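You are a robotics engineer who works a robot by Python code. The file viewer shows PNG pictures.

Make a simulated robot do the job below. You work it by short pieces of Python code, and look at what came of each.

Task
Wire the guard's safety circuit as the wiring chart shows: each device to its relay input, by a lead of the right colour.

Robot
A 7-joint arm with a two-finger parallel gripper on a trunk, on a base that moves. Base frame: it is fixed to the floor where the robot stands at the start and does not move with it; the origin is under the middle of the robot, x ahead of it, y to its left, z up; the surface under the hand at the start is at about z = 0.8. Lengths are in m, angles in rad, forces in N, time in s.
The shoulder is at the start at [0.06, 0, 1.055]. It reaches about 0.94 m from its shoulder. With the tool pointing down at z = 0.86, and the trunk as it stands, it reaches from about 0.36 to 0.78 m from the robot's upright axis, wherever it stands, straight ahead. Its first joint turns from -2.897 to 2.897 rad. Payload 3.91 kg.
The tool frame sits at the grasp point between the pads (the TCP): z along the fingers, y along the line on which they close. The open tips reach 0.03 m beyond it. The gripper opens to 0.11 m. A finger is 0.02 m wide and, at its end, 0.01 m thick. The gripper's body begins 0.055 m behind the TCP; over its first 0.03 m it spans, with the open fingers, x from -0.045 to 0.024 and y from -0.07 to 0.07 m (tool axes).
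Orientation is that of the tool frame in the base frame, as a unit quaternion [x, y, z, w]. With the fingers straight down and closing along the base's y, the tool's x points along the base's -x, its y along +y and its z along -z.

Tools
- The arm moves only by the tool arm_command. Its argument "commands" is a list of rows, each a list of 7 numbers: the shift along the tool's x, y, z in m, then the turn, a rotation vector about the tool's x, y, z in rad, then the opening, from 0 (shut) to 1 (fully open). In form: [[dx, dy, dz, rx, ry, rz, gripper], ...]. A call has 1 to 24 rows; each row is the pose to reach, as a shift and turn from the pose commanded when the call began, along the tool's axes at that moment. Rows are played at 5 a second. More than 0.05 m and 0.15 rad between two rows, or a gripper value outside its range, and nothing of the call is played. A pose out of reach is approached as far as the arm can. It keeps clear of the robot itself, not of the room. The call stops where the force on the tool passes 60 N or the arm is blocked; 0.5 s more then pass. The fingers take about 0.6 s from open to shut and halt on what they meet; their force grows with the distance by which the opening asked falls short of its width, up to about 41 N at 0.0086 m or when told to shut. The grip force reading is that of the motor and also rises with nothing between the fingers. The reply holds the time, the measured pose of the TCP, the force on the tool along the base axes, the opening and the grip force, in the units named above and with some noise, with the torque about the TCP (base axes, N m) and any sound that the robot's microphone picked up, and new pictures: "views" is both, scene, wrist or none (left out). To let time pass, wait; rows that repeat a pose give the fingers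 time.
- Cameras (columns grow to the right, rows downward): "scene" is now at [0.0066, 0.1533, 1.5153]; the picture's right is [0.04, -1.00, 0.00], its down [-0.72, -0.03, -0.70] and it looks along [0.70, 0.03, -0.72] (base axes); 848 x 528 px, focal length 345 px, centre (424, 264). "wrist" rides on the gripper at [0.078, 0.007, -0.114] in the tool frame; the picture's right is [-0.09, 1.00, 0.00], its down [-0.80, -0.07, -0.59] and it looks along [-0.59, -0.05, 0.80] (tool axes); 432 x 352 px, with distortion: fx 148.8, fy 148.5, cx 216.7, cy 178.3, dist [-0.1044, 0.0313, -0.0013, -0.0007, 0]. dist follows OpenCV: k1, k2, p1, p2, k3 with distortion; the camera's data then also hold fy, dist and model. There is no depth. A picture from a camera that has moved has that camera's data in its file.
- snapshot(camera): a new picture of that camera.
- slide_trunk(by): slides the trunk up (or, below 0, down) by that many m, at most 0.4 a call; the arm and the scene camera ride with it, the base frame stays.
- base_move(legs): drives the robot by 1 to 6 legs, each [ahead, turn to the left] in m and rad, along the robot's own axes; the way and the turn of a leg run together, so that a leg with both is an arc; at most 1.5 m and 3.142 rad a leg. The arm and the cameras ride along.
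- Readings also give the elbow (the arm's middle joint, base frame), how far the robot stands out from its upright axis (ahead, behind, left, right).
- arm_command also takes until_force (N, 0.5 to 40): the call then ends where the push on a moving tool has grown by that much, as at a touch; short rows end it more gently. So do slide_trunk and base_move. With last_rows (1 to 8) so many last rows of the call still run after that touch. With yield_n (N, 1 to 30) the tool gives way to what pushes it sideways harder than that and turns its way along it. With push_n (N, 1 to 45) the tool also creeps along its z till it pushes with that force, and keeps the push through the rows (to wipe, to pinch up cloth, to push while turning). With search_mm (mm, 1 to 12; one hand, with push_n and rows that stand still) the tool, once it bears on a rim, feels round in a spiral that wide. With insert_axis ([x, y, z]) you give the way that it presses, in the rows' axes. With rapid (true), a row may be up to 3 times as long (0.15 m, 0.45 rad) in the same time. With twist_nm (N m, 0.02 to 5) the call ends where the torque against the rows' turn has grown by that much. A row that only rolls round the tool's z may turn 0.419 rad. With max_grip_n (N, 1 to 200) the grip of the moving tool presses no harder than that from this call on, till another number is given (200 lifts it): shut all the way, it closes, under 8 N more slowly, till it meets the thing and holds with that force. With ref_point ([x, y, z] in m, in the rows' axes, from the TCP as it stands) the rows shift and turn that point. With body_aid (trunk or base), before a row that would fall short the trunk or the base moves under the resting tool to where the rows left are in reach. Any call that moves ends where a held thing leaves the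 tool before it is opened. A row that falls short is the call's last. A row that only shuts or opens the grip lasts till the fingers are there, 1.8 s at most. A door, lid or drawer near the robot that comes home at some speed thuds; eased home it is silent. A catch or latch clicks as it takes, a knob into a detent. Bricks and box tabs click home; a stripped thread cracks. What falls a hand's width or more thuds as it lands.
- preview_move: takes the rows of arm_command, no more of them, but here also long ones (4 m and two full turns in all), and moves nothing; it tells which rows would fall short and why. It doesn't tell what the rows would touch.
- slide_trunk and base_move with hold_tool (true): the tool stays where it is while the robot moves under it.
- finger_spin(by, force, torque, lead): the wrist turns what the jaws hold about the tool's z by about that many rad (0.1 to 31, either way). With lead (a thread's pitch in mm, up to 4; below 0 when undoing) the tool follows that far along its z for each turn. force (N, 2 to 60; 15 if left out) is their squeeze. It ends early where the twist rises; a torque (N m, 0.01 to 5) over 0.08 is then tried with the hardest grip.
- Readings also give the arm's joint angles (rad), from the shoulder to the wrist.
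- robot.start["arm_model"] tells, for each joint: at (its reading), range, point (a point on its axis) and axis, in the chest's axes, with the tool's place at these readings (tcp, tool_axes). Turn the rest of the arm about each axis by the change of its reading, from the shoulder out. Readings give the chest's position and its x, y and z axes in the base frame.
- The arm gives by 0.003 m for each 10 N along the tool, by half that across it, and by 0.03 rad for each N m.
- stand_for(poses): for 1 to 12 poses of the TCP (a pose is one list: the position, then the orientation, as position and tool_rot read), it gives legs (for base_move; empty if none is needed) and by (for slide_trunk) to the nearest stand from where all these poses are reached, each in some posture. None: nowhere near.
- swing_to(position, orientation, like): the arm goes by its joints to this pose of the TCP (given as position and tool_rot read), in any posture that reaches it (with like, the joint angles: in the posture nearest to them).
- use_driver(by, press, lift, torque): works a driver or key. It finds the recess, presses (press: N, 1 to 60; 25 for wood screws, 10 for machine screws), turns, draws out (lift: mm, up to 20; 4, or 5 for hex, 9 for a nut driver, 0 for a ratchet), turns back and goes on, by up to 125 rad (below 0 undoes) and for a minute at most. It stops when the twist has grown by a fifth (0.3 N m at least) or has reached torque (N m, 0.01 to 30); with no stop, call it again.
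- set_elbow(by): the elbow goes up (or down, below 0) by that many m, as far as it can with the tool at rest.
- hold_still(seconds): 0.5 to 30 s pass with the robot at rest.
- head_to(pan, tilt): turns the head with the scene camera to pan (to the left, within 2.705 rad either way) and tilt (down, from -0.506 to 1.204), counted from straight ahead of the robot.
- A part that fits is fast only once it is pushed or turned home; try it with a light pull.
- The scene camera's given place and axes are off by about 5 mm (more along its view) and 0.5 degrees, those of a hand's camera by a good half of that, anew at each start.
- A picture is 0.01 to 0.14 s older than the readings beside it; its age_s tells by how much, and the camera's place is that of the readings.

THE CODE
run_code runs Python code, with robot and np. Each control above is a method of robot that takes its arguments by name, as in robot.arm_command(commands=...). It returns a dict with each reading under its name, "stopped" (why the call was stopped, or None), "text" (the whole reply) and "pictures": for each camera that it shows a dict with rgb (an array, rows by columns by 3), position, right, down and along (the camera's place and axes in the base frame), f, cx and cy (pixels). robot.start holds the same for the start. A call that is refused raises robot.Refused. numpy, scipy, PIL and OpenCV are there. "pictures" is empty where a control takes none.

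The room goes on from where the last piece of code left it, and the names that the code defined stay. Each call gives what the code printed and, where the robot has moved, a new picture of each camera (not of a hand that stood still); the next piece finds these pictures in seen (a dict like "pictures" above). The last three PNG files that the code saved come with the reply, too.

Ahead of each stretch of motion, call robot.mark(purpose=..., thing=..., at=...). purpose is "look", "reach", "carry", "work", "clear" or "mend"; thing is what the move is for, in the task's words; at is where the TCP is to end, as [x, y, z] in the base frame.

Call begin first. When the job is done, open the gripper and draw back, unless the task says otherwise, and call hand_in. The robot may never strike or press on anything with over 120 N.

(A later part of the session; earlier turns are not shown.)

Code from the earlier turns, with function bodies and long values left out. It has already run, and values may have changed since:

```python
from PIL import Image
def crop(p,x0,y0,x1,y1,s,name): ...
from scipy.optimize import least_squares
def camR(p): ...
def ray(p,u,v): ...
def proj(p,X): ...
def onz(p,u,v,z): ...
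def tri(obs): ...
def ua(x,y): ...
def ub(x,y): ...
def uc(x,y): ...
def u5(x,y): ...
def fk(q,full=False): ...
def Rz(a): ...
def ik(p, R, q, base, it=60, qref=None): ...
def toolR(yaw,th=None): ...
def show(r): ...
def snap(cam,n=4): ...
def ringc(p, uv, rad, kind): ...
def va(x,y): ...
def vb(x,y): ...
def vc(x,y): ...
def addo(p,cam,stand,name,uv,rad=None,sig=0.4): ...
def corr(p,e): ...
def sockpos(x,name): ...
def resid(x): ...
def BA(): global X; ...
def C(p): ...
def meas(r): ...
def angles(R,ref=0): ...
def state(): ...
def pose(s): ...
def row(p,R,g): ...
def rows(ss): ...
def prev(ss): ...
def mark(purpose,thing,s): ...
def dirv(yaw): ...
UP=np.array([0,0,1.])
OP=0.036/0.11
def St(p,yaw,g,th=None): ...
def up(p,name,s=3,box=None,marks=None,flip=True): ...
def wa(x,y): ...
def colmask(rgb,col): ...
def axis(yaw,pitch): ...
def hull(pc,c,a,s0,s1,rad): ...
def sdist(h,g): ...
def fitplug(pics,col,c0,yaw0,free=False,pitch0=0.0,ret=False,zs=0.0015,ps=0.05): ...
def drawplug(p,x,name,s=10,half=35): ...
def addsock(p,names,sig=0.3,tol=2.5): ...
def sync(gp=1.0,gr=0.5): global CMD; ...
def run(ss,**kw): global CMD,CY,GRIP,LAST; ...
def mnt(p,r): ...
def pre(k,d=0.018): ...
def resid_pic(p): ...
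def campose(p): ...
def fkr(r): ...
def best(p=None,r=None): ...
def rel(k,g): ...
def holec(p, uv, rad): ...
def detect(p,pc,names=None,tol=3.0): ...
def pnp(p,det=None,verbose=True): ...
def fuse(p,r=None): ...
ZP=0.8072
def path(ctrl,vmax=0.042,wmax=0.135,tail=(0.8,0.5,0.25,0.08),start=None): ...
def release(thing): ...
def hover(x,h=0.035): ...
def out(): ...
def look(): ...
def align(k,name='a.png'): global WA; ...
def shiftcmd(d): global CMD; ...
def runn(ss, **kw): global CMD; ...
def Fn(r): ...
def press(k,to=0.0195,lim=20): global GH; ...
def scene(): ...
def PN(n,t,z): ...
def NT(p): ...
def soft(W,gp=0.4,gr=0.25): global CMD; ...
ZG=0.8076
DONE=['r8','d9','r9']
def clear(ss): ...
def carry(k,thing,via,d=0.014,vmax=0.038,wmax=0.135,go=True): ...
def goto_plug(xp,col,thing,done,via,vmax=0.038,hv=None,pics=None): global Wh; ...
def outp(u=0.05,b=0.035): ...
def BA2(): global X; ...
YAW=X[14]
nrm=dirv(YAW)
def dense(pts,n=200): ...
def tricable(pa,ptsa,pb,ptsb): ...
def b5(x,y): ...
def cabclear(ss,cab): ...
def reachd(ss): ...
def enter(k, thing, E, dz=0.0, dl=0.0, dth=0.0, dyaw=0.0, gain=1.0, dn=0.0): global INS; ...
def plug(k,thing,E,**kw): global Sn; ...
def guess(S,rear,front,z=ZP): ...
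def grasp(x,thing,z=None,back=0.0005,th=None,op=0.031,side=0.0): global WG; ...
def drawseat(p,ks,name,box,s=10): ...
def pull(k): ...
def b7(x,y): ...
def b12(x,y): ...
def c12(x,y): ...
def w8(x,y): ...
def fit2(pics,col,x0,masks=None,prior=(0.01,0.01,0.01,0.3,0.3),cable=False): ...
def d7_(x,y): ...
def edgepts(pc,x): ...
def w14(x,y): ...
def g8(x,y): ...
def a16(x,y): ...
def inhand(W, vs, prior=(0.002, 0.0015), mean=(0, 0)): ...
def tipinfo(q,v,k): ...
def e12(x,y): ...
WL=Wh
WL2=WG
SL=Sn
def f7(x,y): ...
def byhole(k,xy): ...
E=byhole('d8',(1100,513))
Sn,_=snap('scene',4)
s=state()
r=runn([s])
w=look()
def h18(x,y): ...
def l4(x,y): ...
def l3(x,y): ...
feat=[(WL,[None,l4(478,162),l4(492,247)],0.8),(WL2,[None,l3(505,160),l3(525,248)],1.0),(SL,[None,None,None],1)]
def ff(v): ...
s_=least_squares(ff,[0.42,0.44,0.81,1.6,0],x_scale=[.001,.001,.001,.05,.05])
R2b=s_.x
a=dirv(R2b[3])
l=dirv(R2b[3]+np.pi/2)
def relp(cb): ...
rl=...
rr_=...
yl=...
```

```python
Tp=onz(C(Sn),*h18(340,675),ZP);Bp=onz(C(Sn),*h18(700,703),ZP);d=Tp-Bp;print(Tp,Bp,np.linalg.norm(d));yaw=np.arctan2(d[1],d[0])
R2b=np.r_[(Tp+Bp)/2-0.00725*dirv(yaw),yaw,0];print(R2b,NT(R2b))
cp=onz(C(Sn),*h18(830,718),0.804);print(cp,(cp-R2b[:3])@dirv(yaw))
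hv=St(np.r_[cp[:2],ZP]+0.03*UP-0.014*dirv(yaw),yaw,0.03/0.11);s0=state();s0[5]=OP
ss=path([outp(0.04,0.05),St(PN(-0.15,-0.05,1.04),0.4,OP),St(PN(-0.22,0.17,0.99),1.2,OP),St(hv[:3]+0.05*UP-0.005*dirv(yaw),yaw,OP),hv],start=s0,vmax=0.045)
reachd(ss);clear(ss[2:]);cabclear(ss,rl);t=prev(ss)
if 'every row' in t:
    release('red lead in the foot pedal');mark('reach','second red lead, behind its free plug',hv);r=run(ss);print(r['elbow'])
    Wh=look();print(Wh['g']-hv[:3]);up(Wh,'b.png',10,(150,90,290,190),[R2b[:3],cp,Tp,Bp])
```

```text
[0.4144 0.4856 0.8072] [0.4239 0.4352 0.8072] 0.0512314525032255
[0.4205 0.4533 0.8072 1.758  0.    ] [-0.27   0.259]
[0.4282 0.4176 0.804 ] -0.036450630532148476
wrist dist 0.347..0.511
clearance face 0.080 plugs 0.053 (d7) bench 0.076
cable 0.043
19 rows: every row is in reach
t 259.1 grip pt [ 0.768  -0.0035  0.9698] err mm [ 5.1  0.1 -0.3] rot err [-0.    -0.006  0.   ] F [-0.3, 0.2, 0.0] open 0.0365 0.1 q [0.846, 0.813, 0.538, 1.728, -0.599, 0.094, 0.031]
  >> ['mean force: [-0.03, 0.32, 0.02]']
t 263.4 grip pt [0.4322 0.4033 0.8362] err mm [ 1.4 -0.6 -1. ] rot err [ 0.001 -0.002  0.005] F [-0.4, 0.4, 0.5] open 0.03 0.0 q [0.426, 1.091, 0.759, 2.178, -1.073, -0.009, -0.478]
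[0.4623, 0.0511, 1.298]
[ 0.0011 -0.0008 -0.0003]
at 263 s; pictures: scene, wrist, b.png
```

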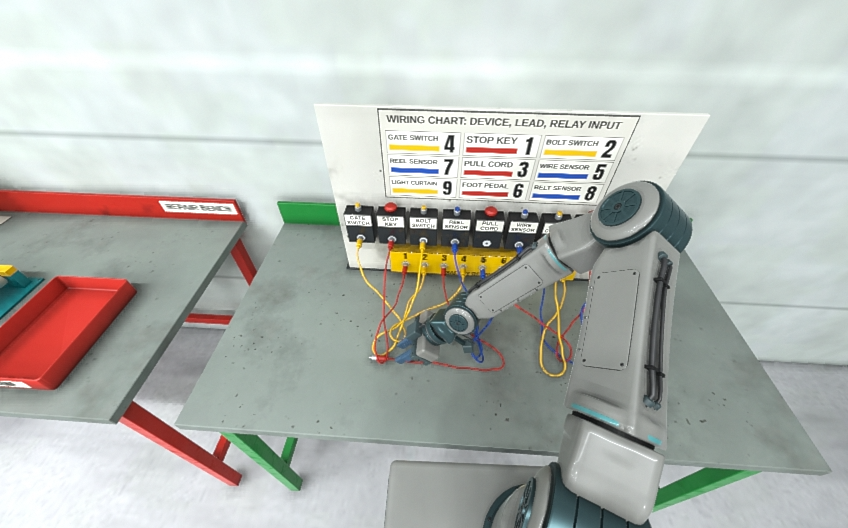

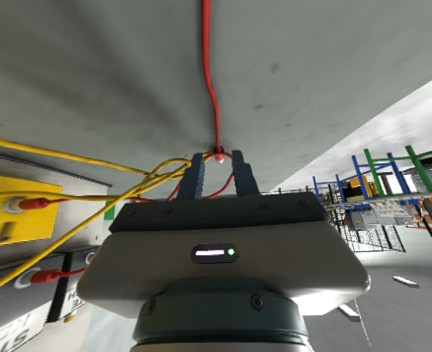

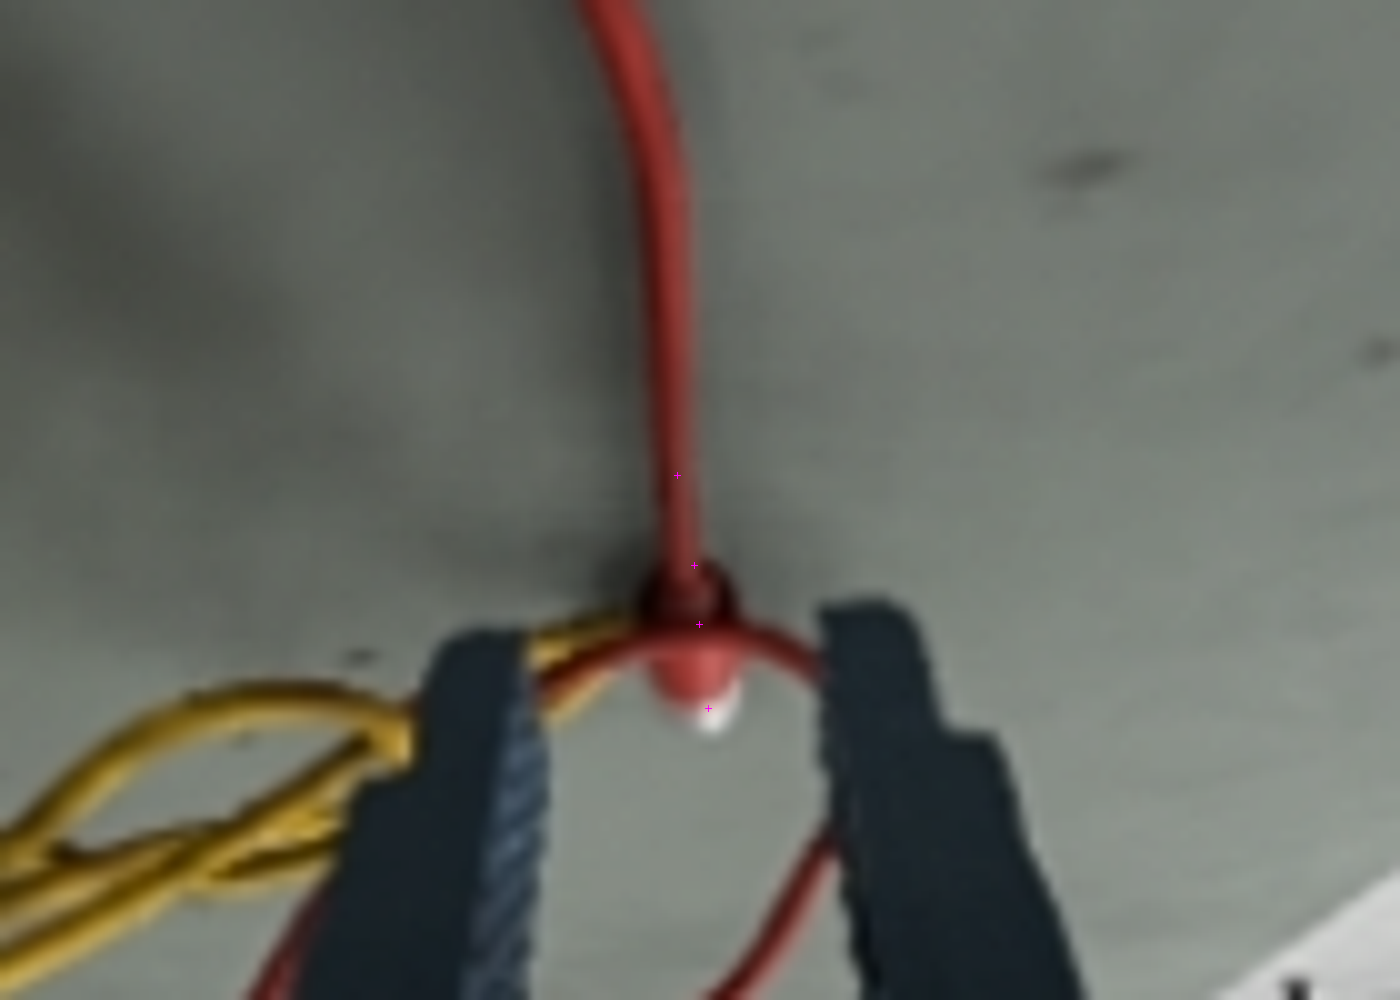

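```python
soft(Wh,0.5)
P0=np.r_[cp[:2],0.8077]-0.002*dirv(yaw);mark('reach','second red lead, behind its free plug',St(P0,yaw,0))
ss=path([St(P0+0.014*UP,yaw,0.022/0.11),St(P0,yaw,0.016/0.11)],vmax=0.02,tail=(0.5,0.25,0.06));c=ss[-1].copy();c[5]=0
r=run(ss+[c],max_grip_n=14);w=look();print(w['g']);up(w,'a.png',10,(150,110,290,200))
if 0.001<r['opening']<0.007:
    P1=P0-0.042*dirv(yaw)+0.022*dirv(yaw+np.pi/2)+0.001*UP;t=St(P1,yaw,0);mark('work','second red lead: slide its plug from under the loop',t)
    ss=path([St((P0+P1)/2+0.002*UP,yaw,0),t],vmax=0.014,tail=(0.5,0.2));reachd(ss);r=run(ss)
    Wh=look();Sn,_=snap('scene',3);up(Wh,'b.png',10,(150,110,290,200));crop(Sn,350,320,450,390,14,'c.png')
```

```text
t 265.8 grip pt [0.4286 0.4146 0.8069] err mm [ 0.  -1.  -0.8] rot err [-0.    -0.001 -0.   ] F [-0.7, 0.2, 0.7] open 0.004 14.2 q [0.312, 1.119, 0.653, 2.135, -1.047, -0.101, -0.478]
[0.4291 0.4151 0.8076]
wrist dist 0.389..0.415
t 267.2 grip pt [0.4157 0.3708 0.8094] err mm [0.9 0.5 0.7] rot err [-0.    -0.001 -0.   ] F [-0.1, 0.5, 0.1] open 0.004 14.5 q [0.372, 1.075, 0.592, 2.234, -1.105, -0.171, -0.487]
at 267 s; pictures: scene, wrist, a.png, b.png, c.png
```

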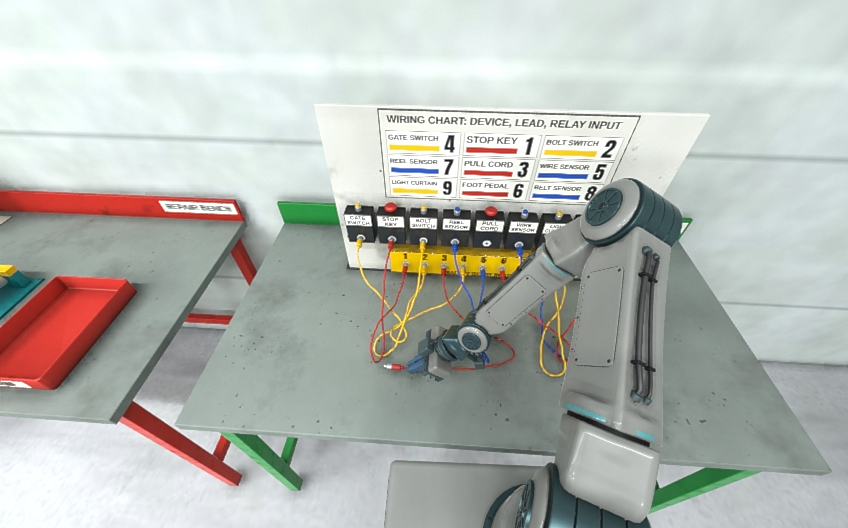

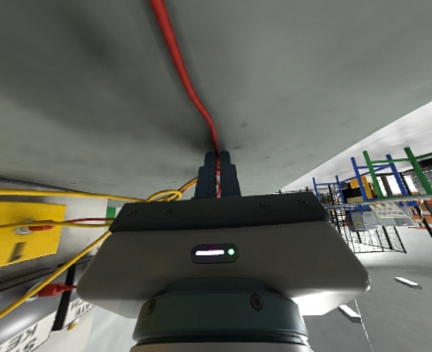

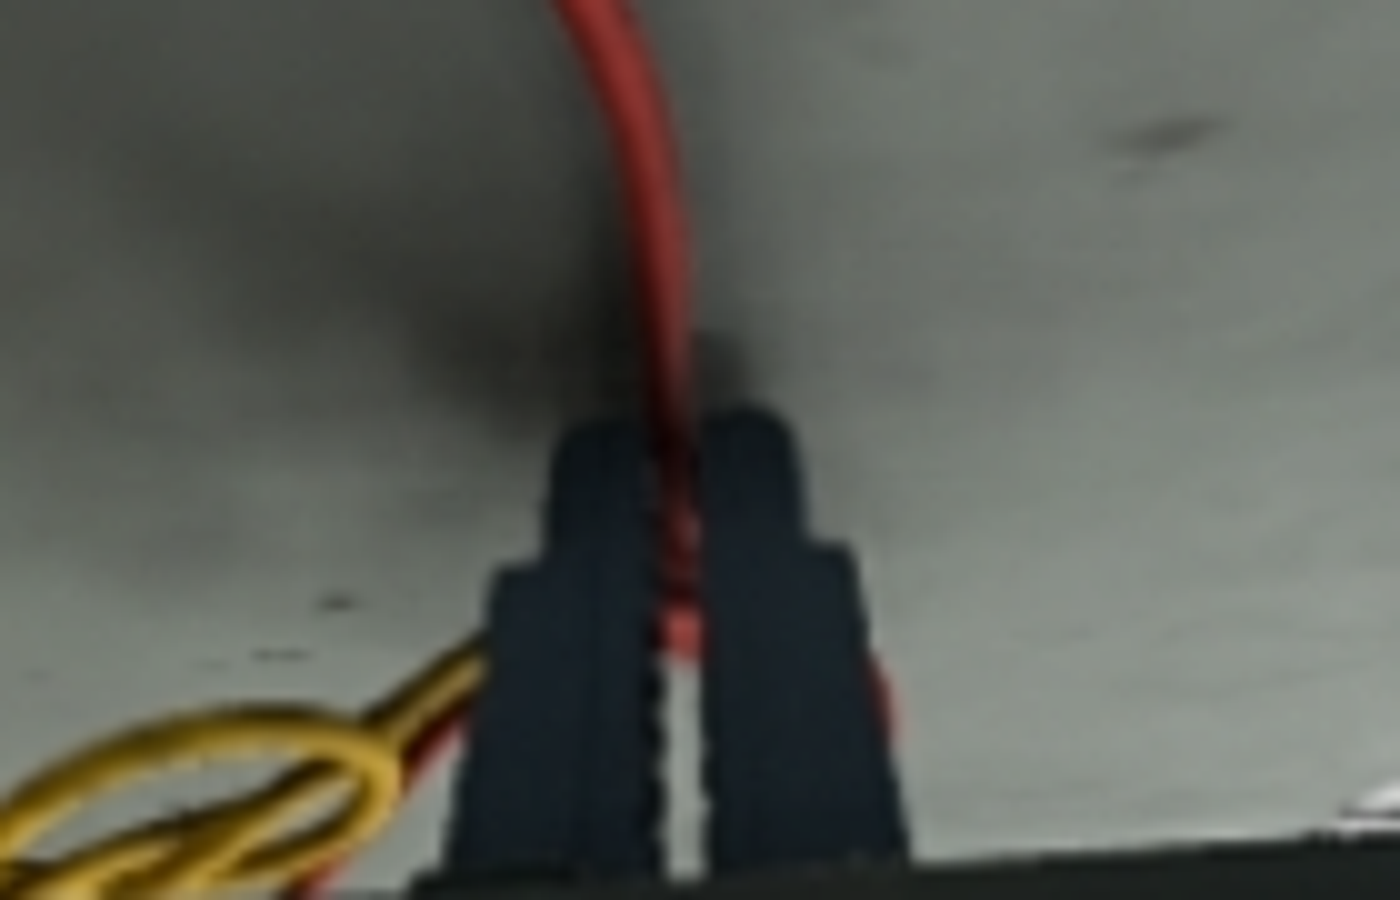

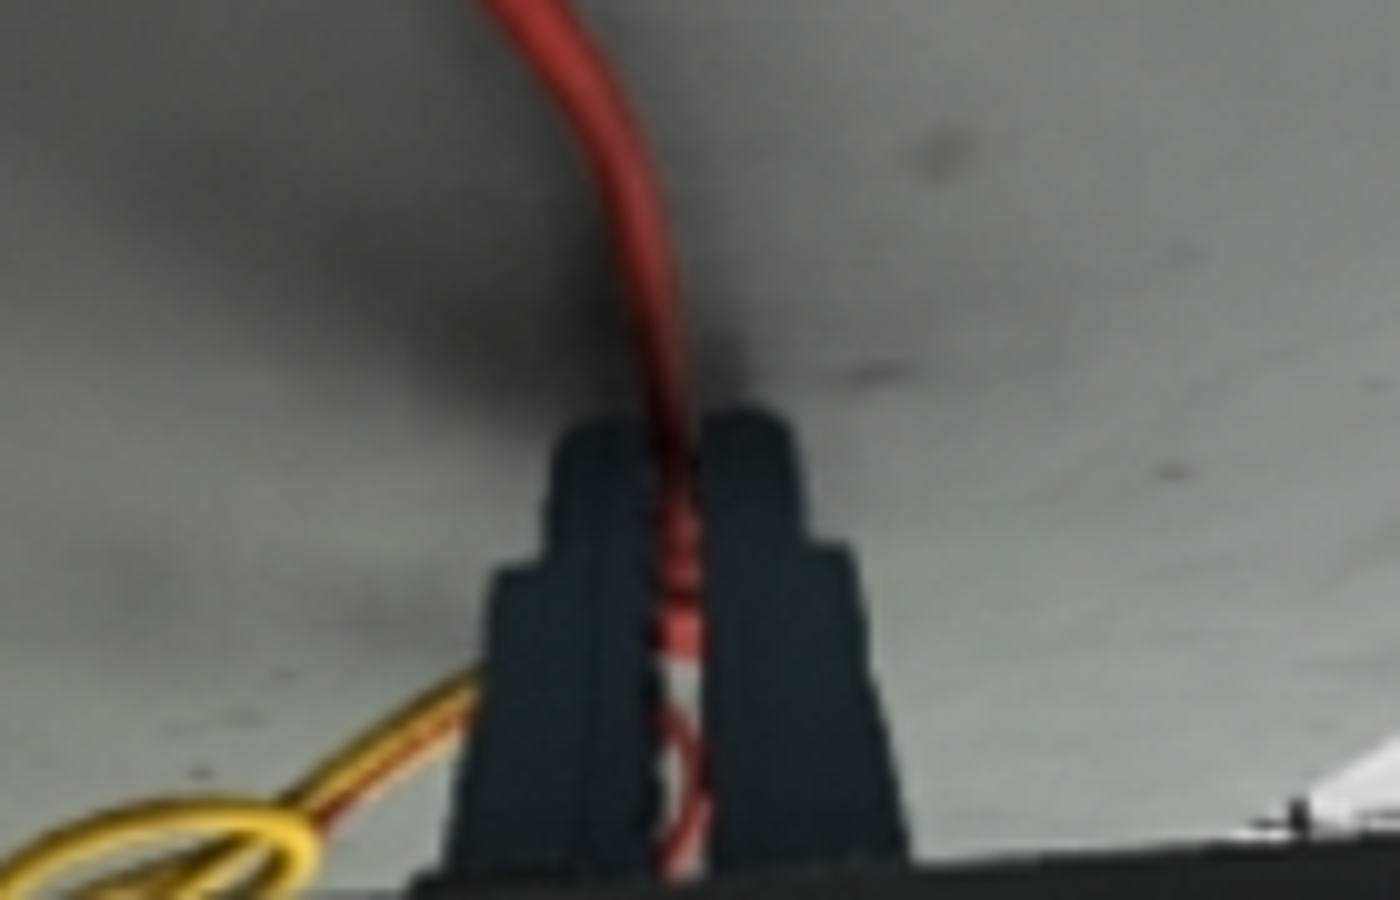

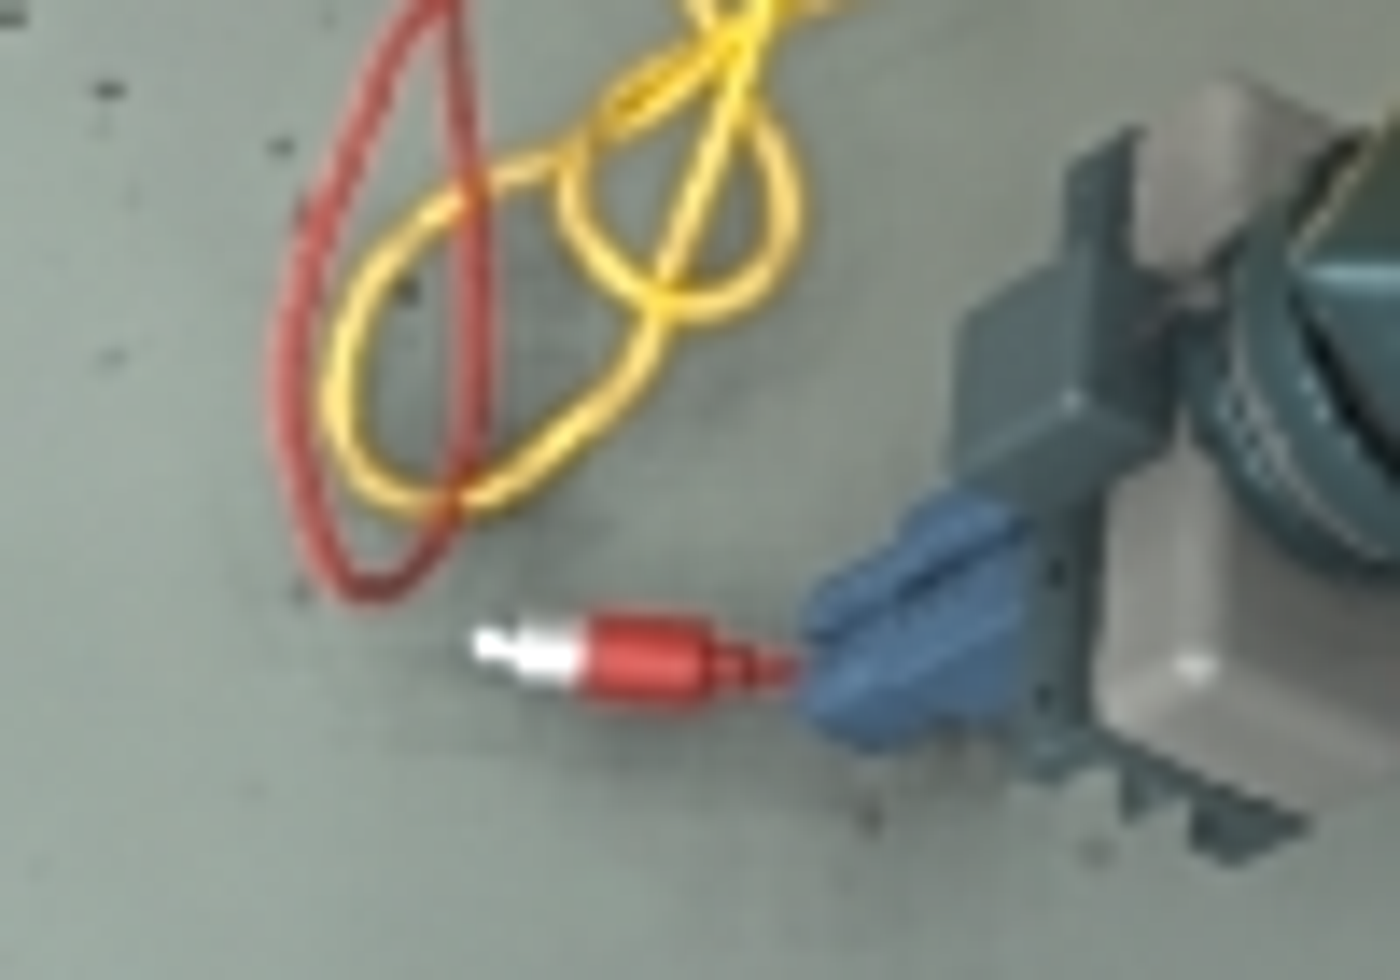

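```python
s=state();s[5]=0.031/0.11;mark('clear','second red lead',s);r=run([s],max_grip_n=200)
Wh=look();Sn,_=snap('scene',3)
def k14(x,y): return (350+x/14-.5,320+y/14-.5)
g=guess(Sn,k14(712,662),k14(475,645));x1=fitplug([Sn],'R',g[:3],g[3]);x2=fitplug([Wh],'R',x1[:3],x1[3]);xp=fitplug([Wh,Sn],'R',x1[:3],x1[3]);xf=fitplug([Wh,Sn],'R',x1[:3],x1[3],free=True,zs=0.004,ps=0.1)
Image.fromarray(np.hstack([drawplug(Wh,xp,None,10,25),drawplug(Sn,xp,None,10,25)])).save('a.png')
```

```text
t 268.1 grip pt [0.4135 0.3699 0.8079] err mm [-1.3 -0.4 -0.8] rot err [-0.    -0.001 -0.   ] F [0.6, 0.0, 0.2] open 0.0308 0.0 q [0.368, 1.075, 0.588, 2.236, -1.101, -0.175, -0.489]
  >> ['mean force: [0.14, 0.01, 0.1]']
plug [0.408  0.4091 0.8072] yaw 1.752 pitch 0.000 rms 0.22
plug [0.4086 0.4095 0.8072] yaw 1.753 pitch 0.000 rms 0.34
plug [0.4085 0.4094 0.8072] yaw 1.754 pitch 0.000 rms 0.31
plug [0.4085 0.4096 0.8071] yaw 1.756 pitch 0.027 rms 0.31
at 268 s; pictures: scene, wrist, a.png
```

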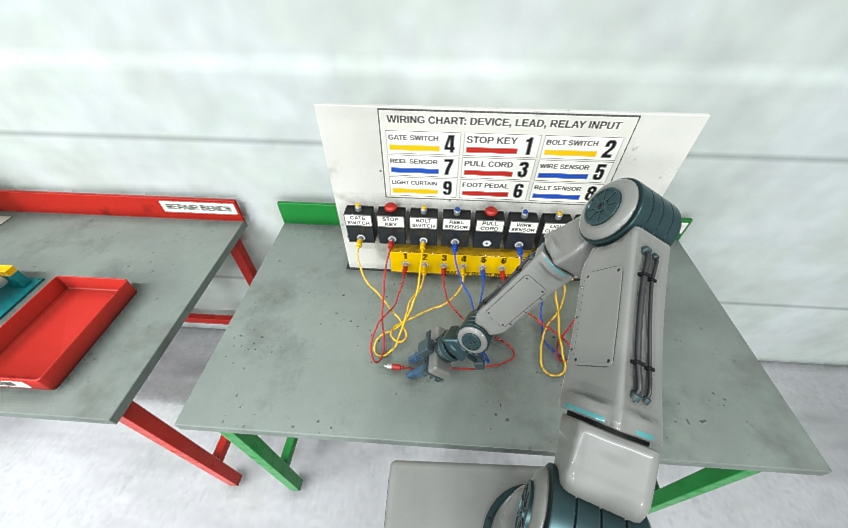

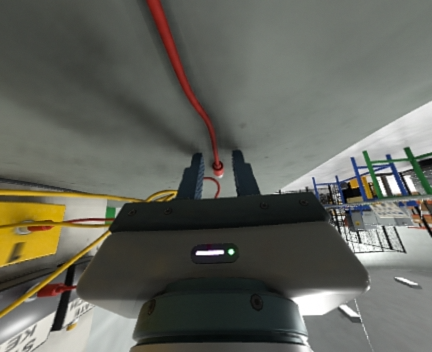

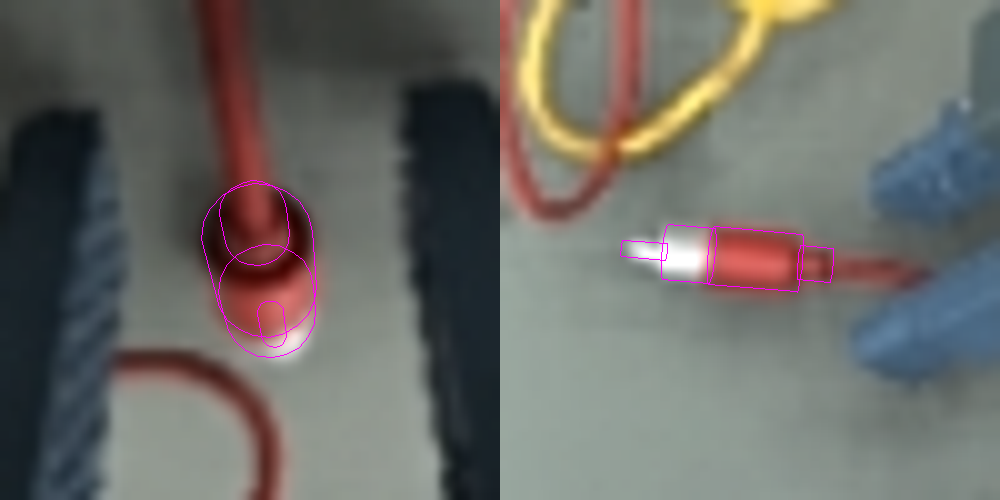

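```python
soft(Wh,0.5);P0=np.r_[xp[:2],ZG]-0.0012*dirv(xp[3]);s=state();o=0.029/0.11
mark('reach','second red lead, second plug',St(P0,xp[3],0))
ss=path([St((s[:3]+P0)/2+0.006*UP,xp[3],o),St(P0,xp[3],o)],vmax=0.016,tail=(0.5,0.25,0.06));c=ss[-1].copy();c[5]=0
r=run(ss+[c]);WG=look();print(WG['g'],P0);soft(WG,0.6)
if 0.012<r['opening']<0.015 and r['grasp_force']>35 and WG['g'][2]<0.8097:
    s=state();via=[St(s[:3]+0.09*UP,s[3],0),St(PN(-0.23,0.2,1.0),1.1,0),St(PN(-0.15,0.02,1.02),YAW+0.1,0)]
    reachd(path(via));r=carry('d5','red lead to the pull cord',via,vmax=0.04)
    if r: E=align('d5');print(r['elbow'])
```

```text
t 270.0 grip pt [0.4109 0.4097 0.8079] err mm [2.2 1.5 0.3] rot err [0.    0.    0.002] F [0.2, -0.2, -0.4] open 0.013 40.5 q [0.239, 1.07, 0.569, 2.19, -1.011, -0.201, -0.476]
[0.4106 0.4099 0.8082] [0.4088 0.4082 0.8076]
wrist dist 0.339..0.393
clearance face 0.036 plugs 0.049 (d4) bench 0.106
18 rows: every row is in reach
t 273.8 grip pt [0.6891 0.2446 0.9692] err mm [-0.9  0.2 -0.6] rot err [-0.002 -0.003 -0.002] F [0.3, -0.6, -0.2] open 0.0135 40.7 q [-0.091, 0.611, -0.056, 2.002, 0.155, -0.134, -0.077]
pnp [] [0. 0. 0. 0. 0. 0.] 
tip by picture (n,lat,z) mm [-15.1  -0.4   0.5] axis err -0.003 0.001 | grip by readings [-49.4  -0.2  -0.1] cmd [-49.  -0.   0.]
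[0.351, 0.1688, 1.4377]
at 274 s; pictures: scene, wrist, a.png
```

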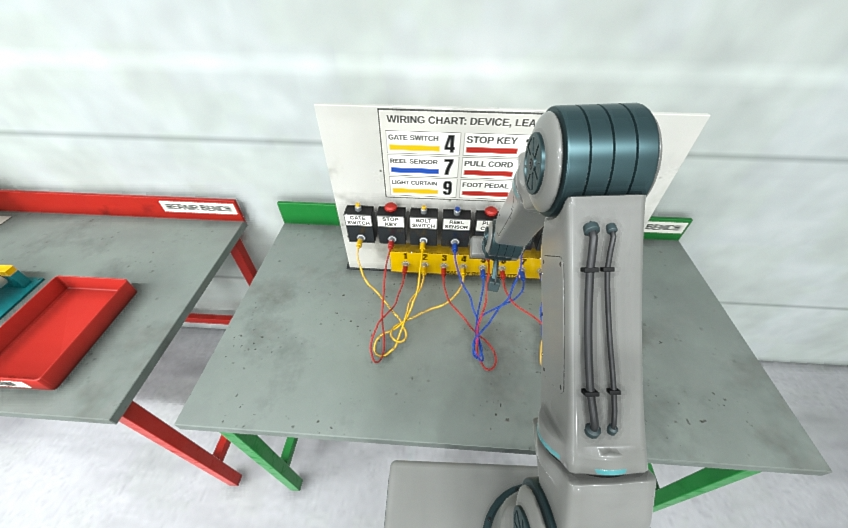

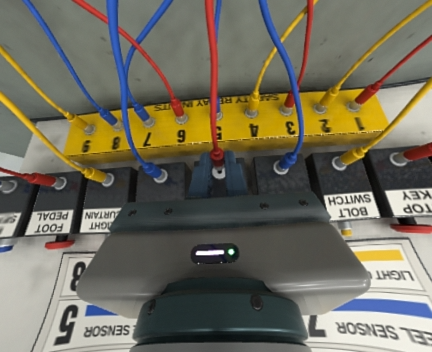

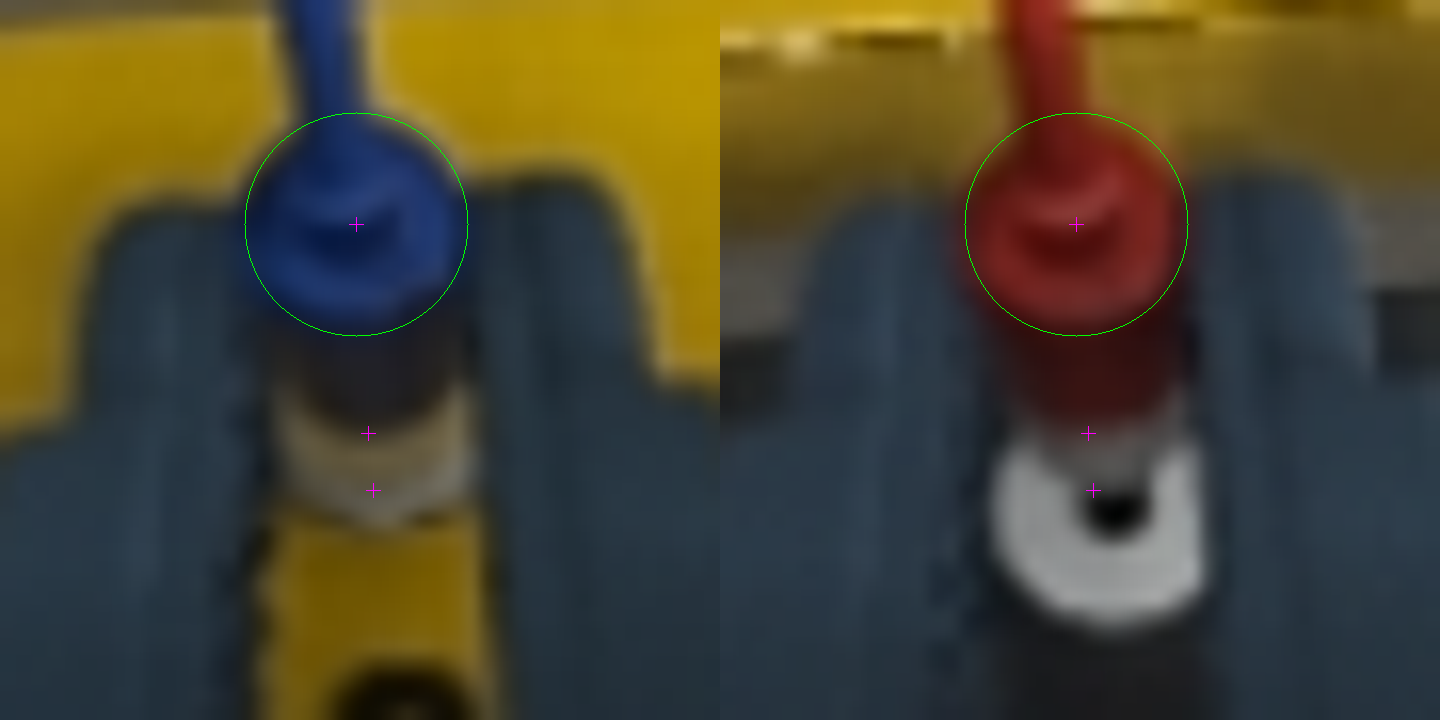

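```python
E=byhole('d5',(1115,511)); print(E)
plug('d5','red lead into the pull cord',E,dz=-0.0003,dn=0.0005,gain=0.9)
```

```text
pnp ['d5'] [ 0.5 -0.6 -0.   0.5  0.4  0. ] rms 0.07
tip [-15.3   0.2  -0.1] axis lat, up -0.002 0.001
[-0.0153  0.0002 -0.0001]
t 275.5 grip pt [0.7069 0.2475 0.9704] err mm [-2.9 -1.1  0.4] rot err [-0.002  0.002  0.002] F [-3.5, -0.6, 1.0] open 0.0135 41.5 q [-0.086, 0.639, -0.056, 1.937, 0.152, -0.094, -0.079]
depth mm 2.9 Fn -3.5 [-31.7  -0.3   1. ]
t 276.7 grip pt [0.7132 0.2503 0.9702] err mm [-9.5 -1.   0.3] rot err [-0.003  0.014 -0.002] F [-18.9, -4.5, 5.2] open 0.0135 41.1 q [-0.093, 0.656, -0.066, 1.897, 0.155, -0.056, -0.077]
  >> ['heard: snap']
home? [-25.1   0.4   0.8] Fn -19.4 True
t 277.5 grip pt [0.713  0.249  0.9701] err mm [1.6 0.1 0. ] rot err [ 0.001 -0.002  0.003] F [4.6, 3.4, -1.5] open 0.0134 40.8 q [-0.082, 0.648, -0.054, 1.922, 0.15, -0.093, -0.079]
pull [-25.    0.   -0.4] Fn 5.2 socket in camera - ref mm [0.2 0.2 1.7]
at 278 s; pictures: scene, wrist
```

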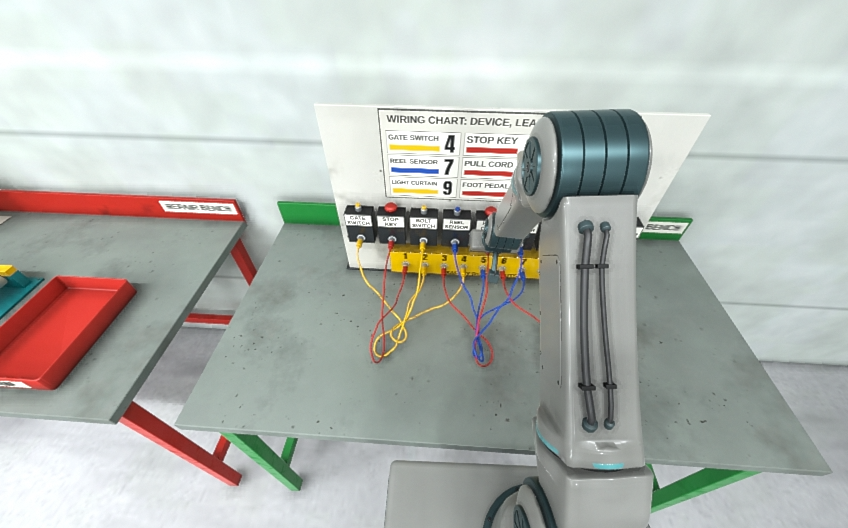

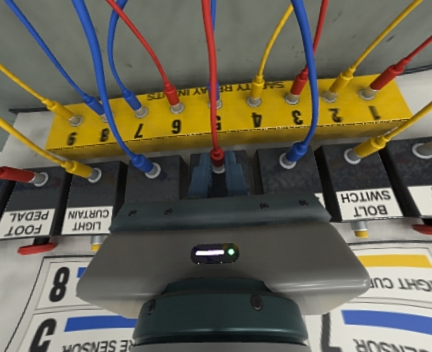

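```python
print(state(), OP)
```

```text
[0.7113 0.2489 0.97   0.2051 0.6632 0.    ] 0.32727272727272727
at 278 s; pictures: none, as the robot has not moved
```

```python
s0=state();s0[5]=OP
c1=St(s0[:3]+0.02*UP-0.035*nrm,YAW,OP)
c2=St(s0[:3]+0.07*UP-0.09*nrm,YAW,OP)
for end in [PN(-0.22,-0.4,1.12),PN(-0.2,-0.45,1.12)]:
    c3=St(PN(-0.17,-0.2,1.11),YAW,0.8)
    ss=path([outp(0.04,0.05),c3,St(end,YAW,1.0)],start=s0)
    print(np.round(np.array(ss),3))
    reachd(ss);clear(ss[2:]);prev(ss)
print(UP,nrm,DONE)
```

```text
[[ 0.698  0.241  0.982  0.205  0.663  0.339]
 [ 0.679  0.214  1.004  0.205  0.663  0.39 ]
 [ 0.665  0.182  1.023  0.205  0.663  0.451]
 [ 0.653  0.147  1.039  0.205  0.663  0.516]
 [ 0.643  0.111  1.054  0.205  0.663  0.581]
 [ 0.635  0.075  1.068  0.205  0.663  0.645]
 [ 0.628  0.037  1.08   0.205  0.663  0.707]
 [ 0.621 -0.001  1.091  0.205  0.663  0.767]
 [ 0.616 -0.039  1.1    0.205  0.663  0.825]
 [ 0.611 -0.078  1.108  0.205  0.663  0.879]
 [ 0.608 -0.117  1.114  0.205  0.663  0.929]
 [ 0.606 -0.149  1.118  0.205  0.663  0.966]
 [ 0.604 -0.169  1.119  0.205  0.663  0.987]
 [ 0.604 -0.179  1.12   0.205  0.663  0.997]
 [ 0.604 -0.182  1.12   0.205  0.663  1.   ]]
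wrist dist 0.402..0.492
clearance face 0.073 plugs 0.052 (d6) bench 0.262
15 rows: every row is in reach
[[ 0.698  0.241  0.982  0.205  0.663  0.339]
 [ 0.679  0.213  1.004  0.205  0.663  0.39 ]
 [ 0.666  0.181  1.023  0.205  0.663  0.45 ]
 [ 0.656  0.146  1.039  0.205  0.663  0.513]
 [ 0.648  0.109  1.053  0.205  0.663  0.576]
 [ 0.641  0.072  1.066  0.205  0.663  0.636]
 [ 0.636  0.034  1.078  0.205  0.663  0.695]
 [ 0.632 -0.005  1.088  0.205  0.663  0.751]
 [ 0.63  -0.043  1.097  0.205  0.663  0.804]
 [ 0.629 -0.083  1.105  0.205  0.663  0.854]
 [ 0.629 -0.122  1.111  0.205  0.663  0.9  ]
 [ 0.63  -0.162  1.115  0.205  0.663  0.942]
 [ 0.631 -0.194  1.118  0.205  0.663  0.972]
 [ 0.633 -0.214  1.119  0.205  0.663  0.989]
 [ 0.633 -0.224  1.12   0.205  0.663  0.997]
 [ 0.634 -0.227  1.12   0.205  0.663  1.   ]]
wrist dist 0.408..0.541
clearance face 0.072 plugs 0.051 (d6) bench 0.262
16 rows: every row is in reach
[0. 0. 1.] [0.979  0.2037 0.    ] ['r8', 'd9', 'r9', 'r4', 'd1', 'r1', 'r2', 'r3', 'd3', 'd2', 'r7', 'd7', 'r5', 'd4', 'r6', 'd6', 'd8', 'd5']
at 278 s; pictures: scene, wrist
```

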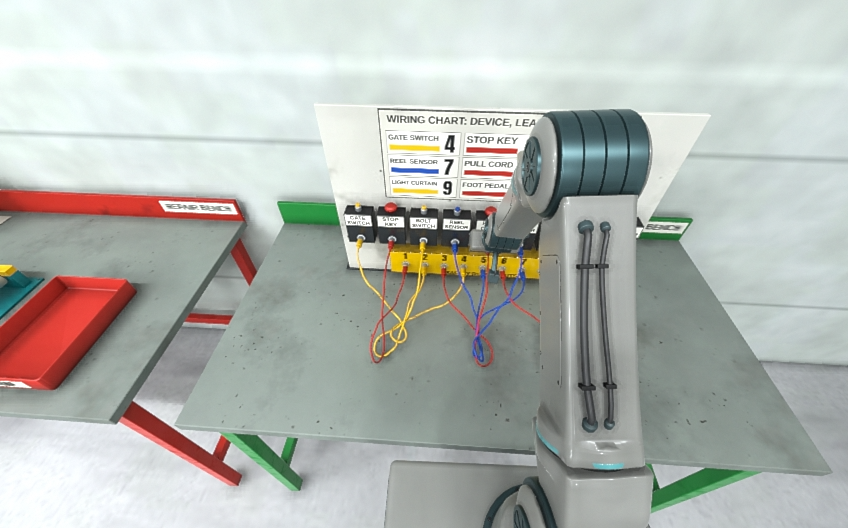

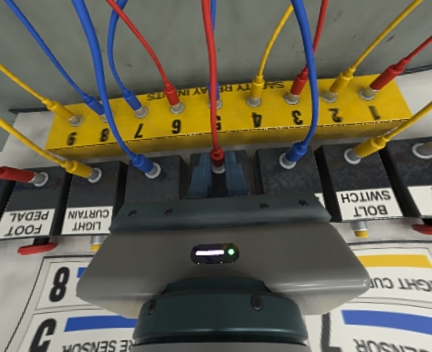

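```python
release('red lead in the pull cord')
s0=state()
ss=path([St(s0[:3]+0.025*UP-0.033*nrm,YAW,OP),St(s0[:3]+0.065*UP-0.085*nrm,YAW,OP),St(PN(-0.17,-0.15,1.11),YAW,0.8),St(PN(-0.21,-0.43,1.12),YAW,1.0)])
print(np.round(np.array(ss),3)[:5])
d=reachd(ss);c=clear(ss[2:]);t=prev(ss)
if c>0.02 and 'every row is in reach' in t:
    mark('clear','hand clear of the wired panel',ss[-1]);r=run(ss)
```

```text
t 278.9 grip pt [0.7122 0.2498 0.9701] err mm [0.8 0.9 0. ] rot err [ 0.001 -0.004  0.003] F [-0.5, 0.2, -0.1] open 0.0364 0.1 q [-0.084, 0.648, -0.054, 1.922, 0.15, -0.096, -0.079]
  >> ['mean force: [-0.17, -0.09, -0.3]']
[[0.695 0.245 0.982 0.205 0.663 0.328]
 [0.665 0.233 1.008 0.205 0.663 0.345]
 [0.642 0.21  1.033 0.205 0.663 0.404]
 [0.628 0.178 1.054 0.205 0.663 0.492]
 [0.619 0.141 1.071 0.205 0.663 0.581]]
wrist dist 0.386..0.520
clearance face 0.089 plugs 0.070 (d5) bench 0.272
16 rows: every row is in reach
t 282.8 grip pt [ 0.618  -0.2114  1.1202] err mm [-1.8 -2.1  0.2] rot err [ 0.     0.002 -0.004] F [-0.3, -0.3, 0.4] open 0.1076 0.0 q [1.663, 0.609, 0.969, 1.775, -0.002, 0.529, -0.874]
at 283 s; pictures: scene, wrist
```

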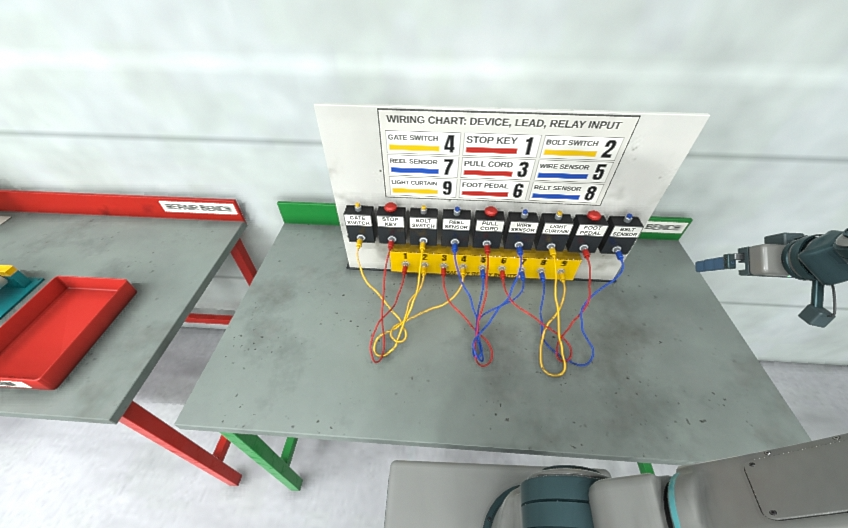

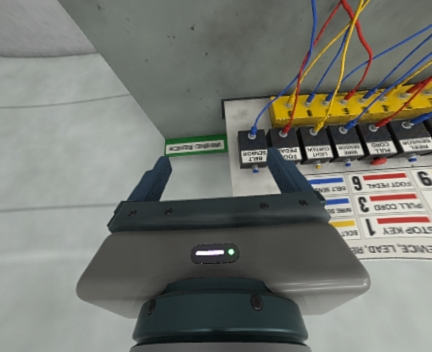

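```python
from PIL import Image
def avg(cam,n=8):
    a=[]
    for i in range(n):
        r=robot.snapshot(camera=cam);a.append(r['pictures'][cam]['rgb'].astype(float))
    return np.clip(np.mean(a,0),0,255).astype(np.uint8)
A_=avg('scene');W_=avg('wrist')
Image.fromarray(A_[100:390,330:670]).resize((340*4,290*4),Image.LANCZOS).save('fin_a.png')
Image.fromarray(A_[195:300,340:650]).resize((310*5,105*5),Image.LANCZOS).save('fin_b.png')
Image.fromarray(W_[0:200,220:432][::-1,::-1]).resize((212*5,200*5),Image.LANCZOS).save('fin_c.png')
```

```text
at 283 s; pictures: fin_a.png, fin_b.png, fin_c.png
```

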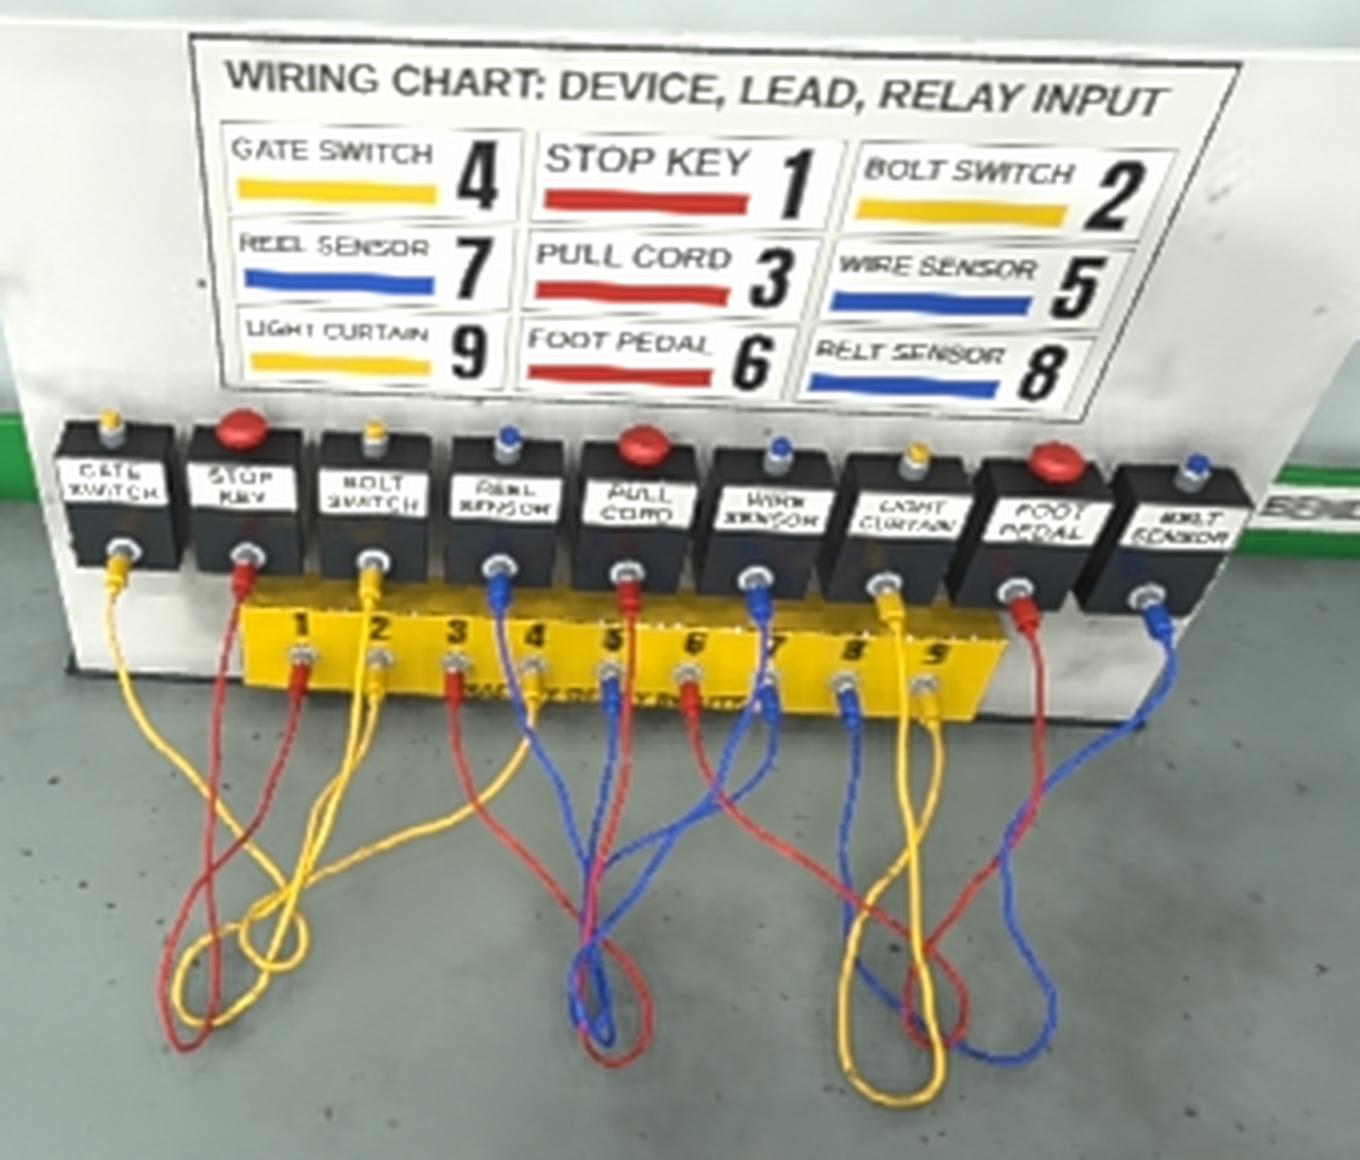

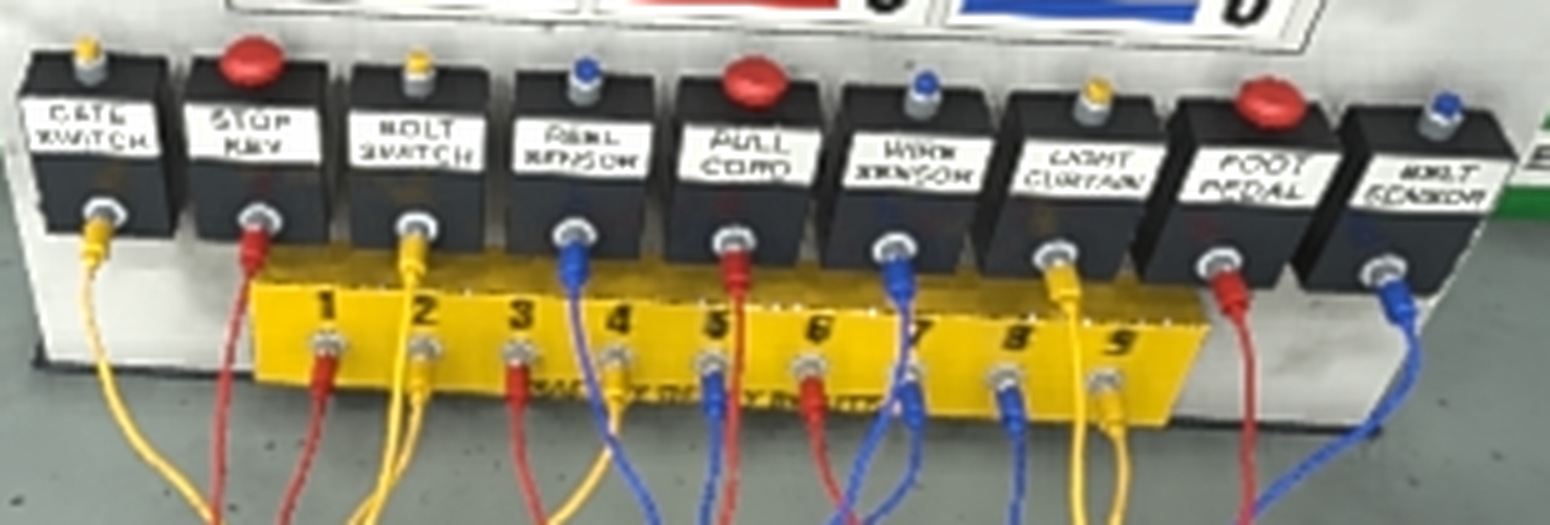

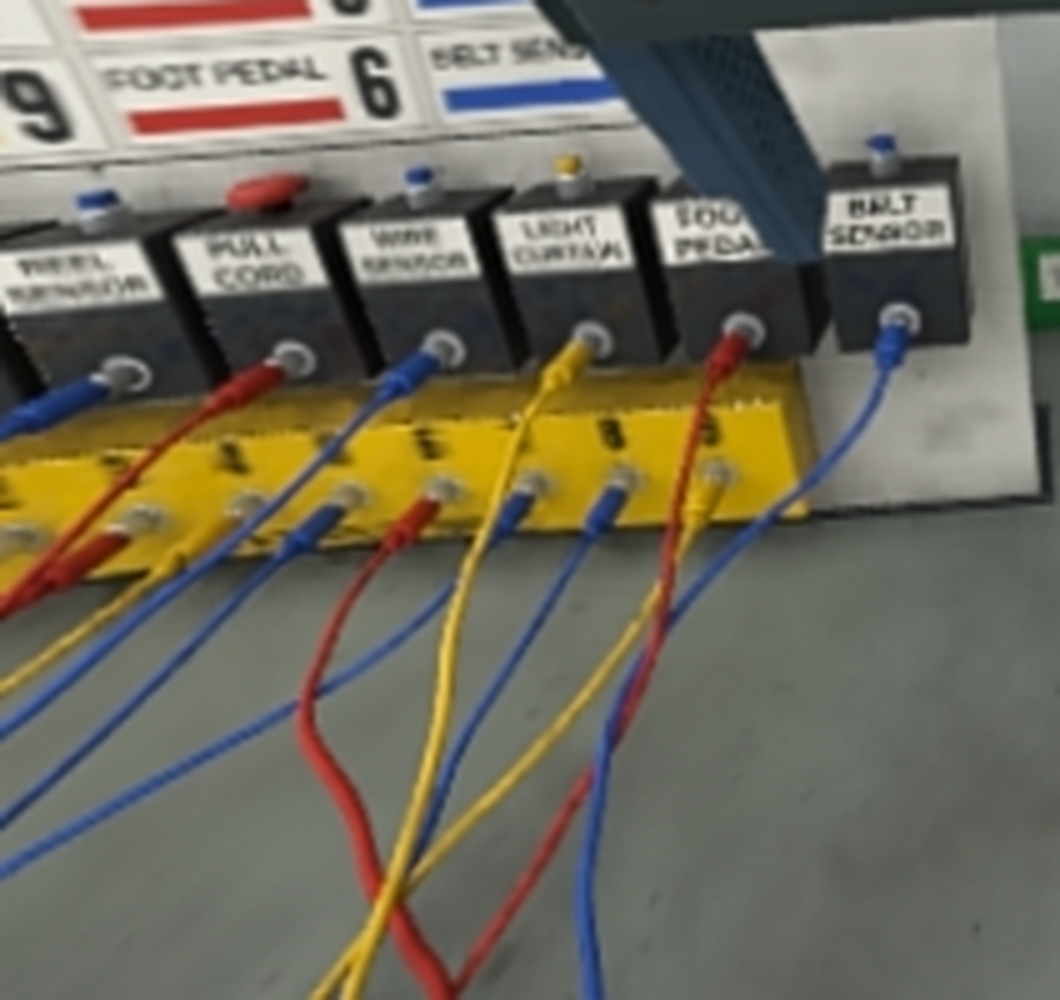

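```python
p=robot.snapshot(camera='scene')['pictures']['scene'];p=dict(p);p['rgb']=A_
try:
    drawseat(p,['d1','d2','d3','d4','r1','r2','r3','r4'],'fin_a.png',(345,225,490,295))
    drawseat(p,['d5','d6','d7','d8','d9','r5','r6','r7','r8','r9'],'fin_b.png',(470,230,640,300))
except Exception as e: print('err',e)
```

```text
at 283 s; pictures: fin_a.png, fin_b.png
```

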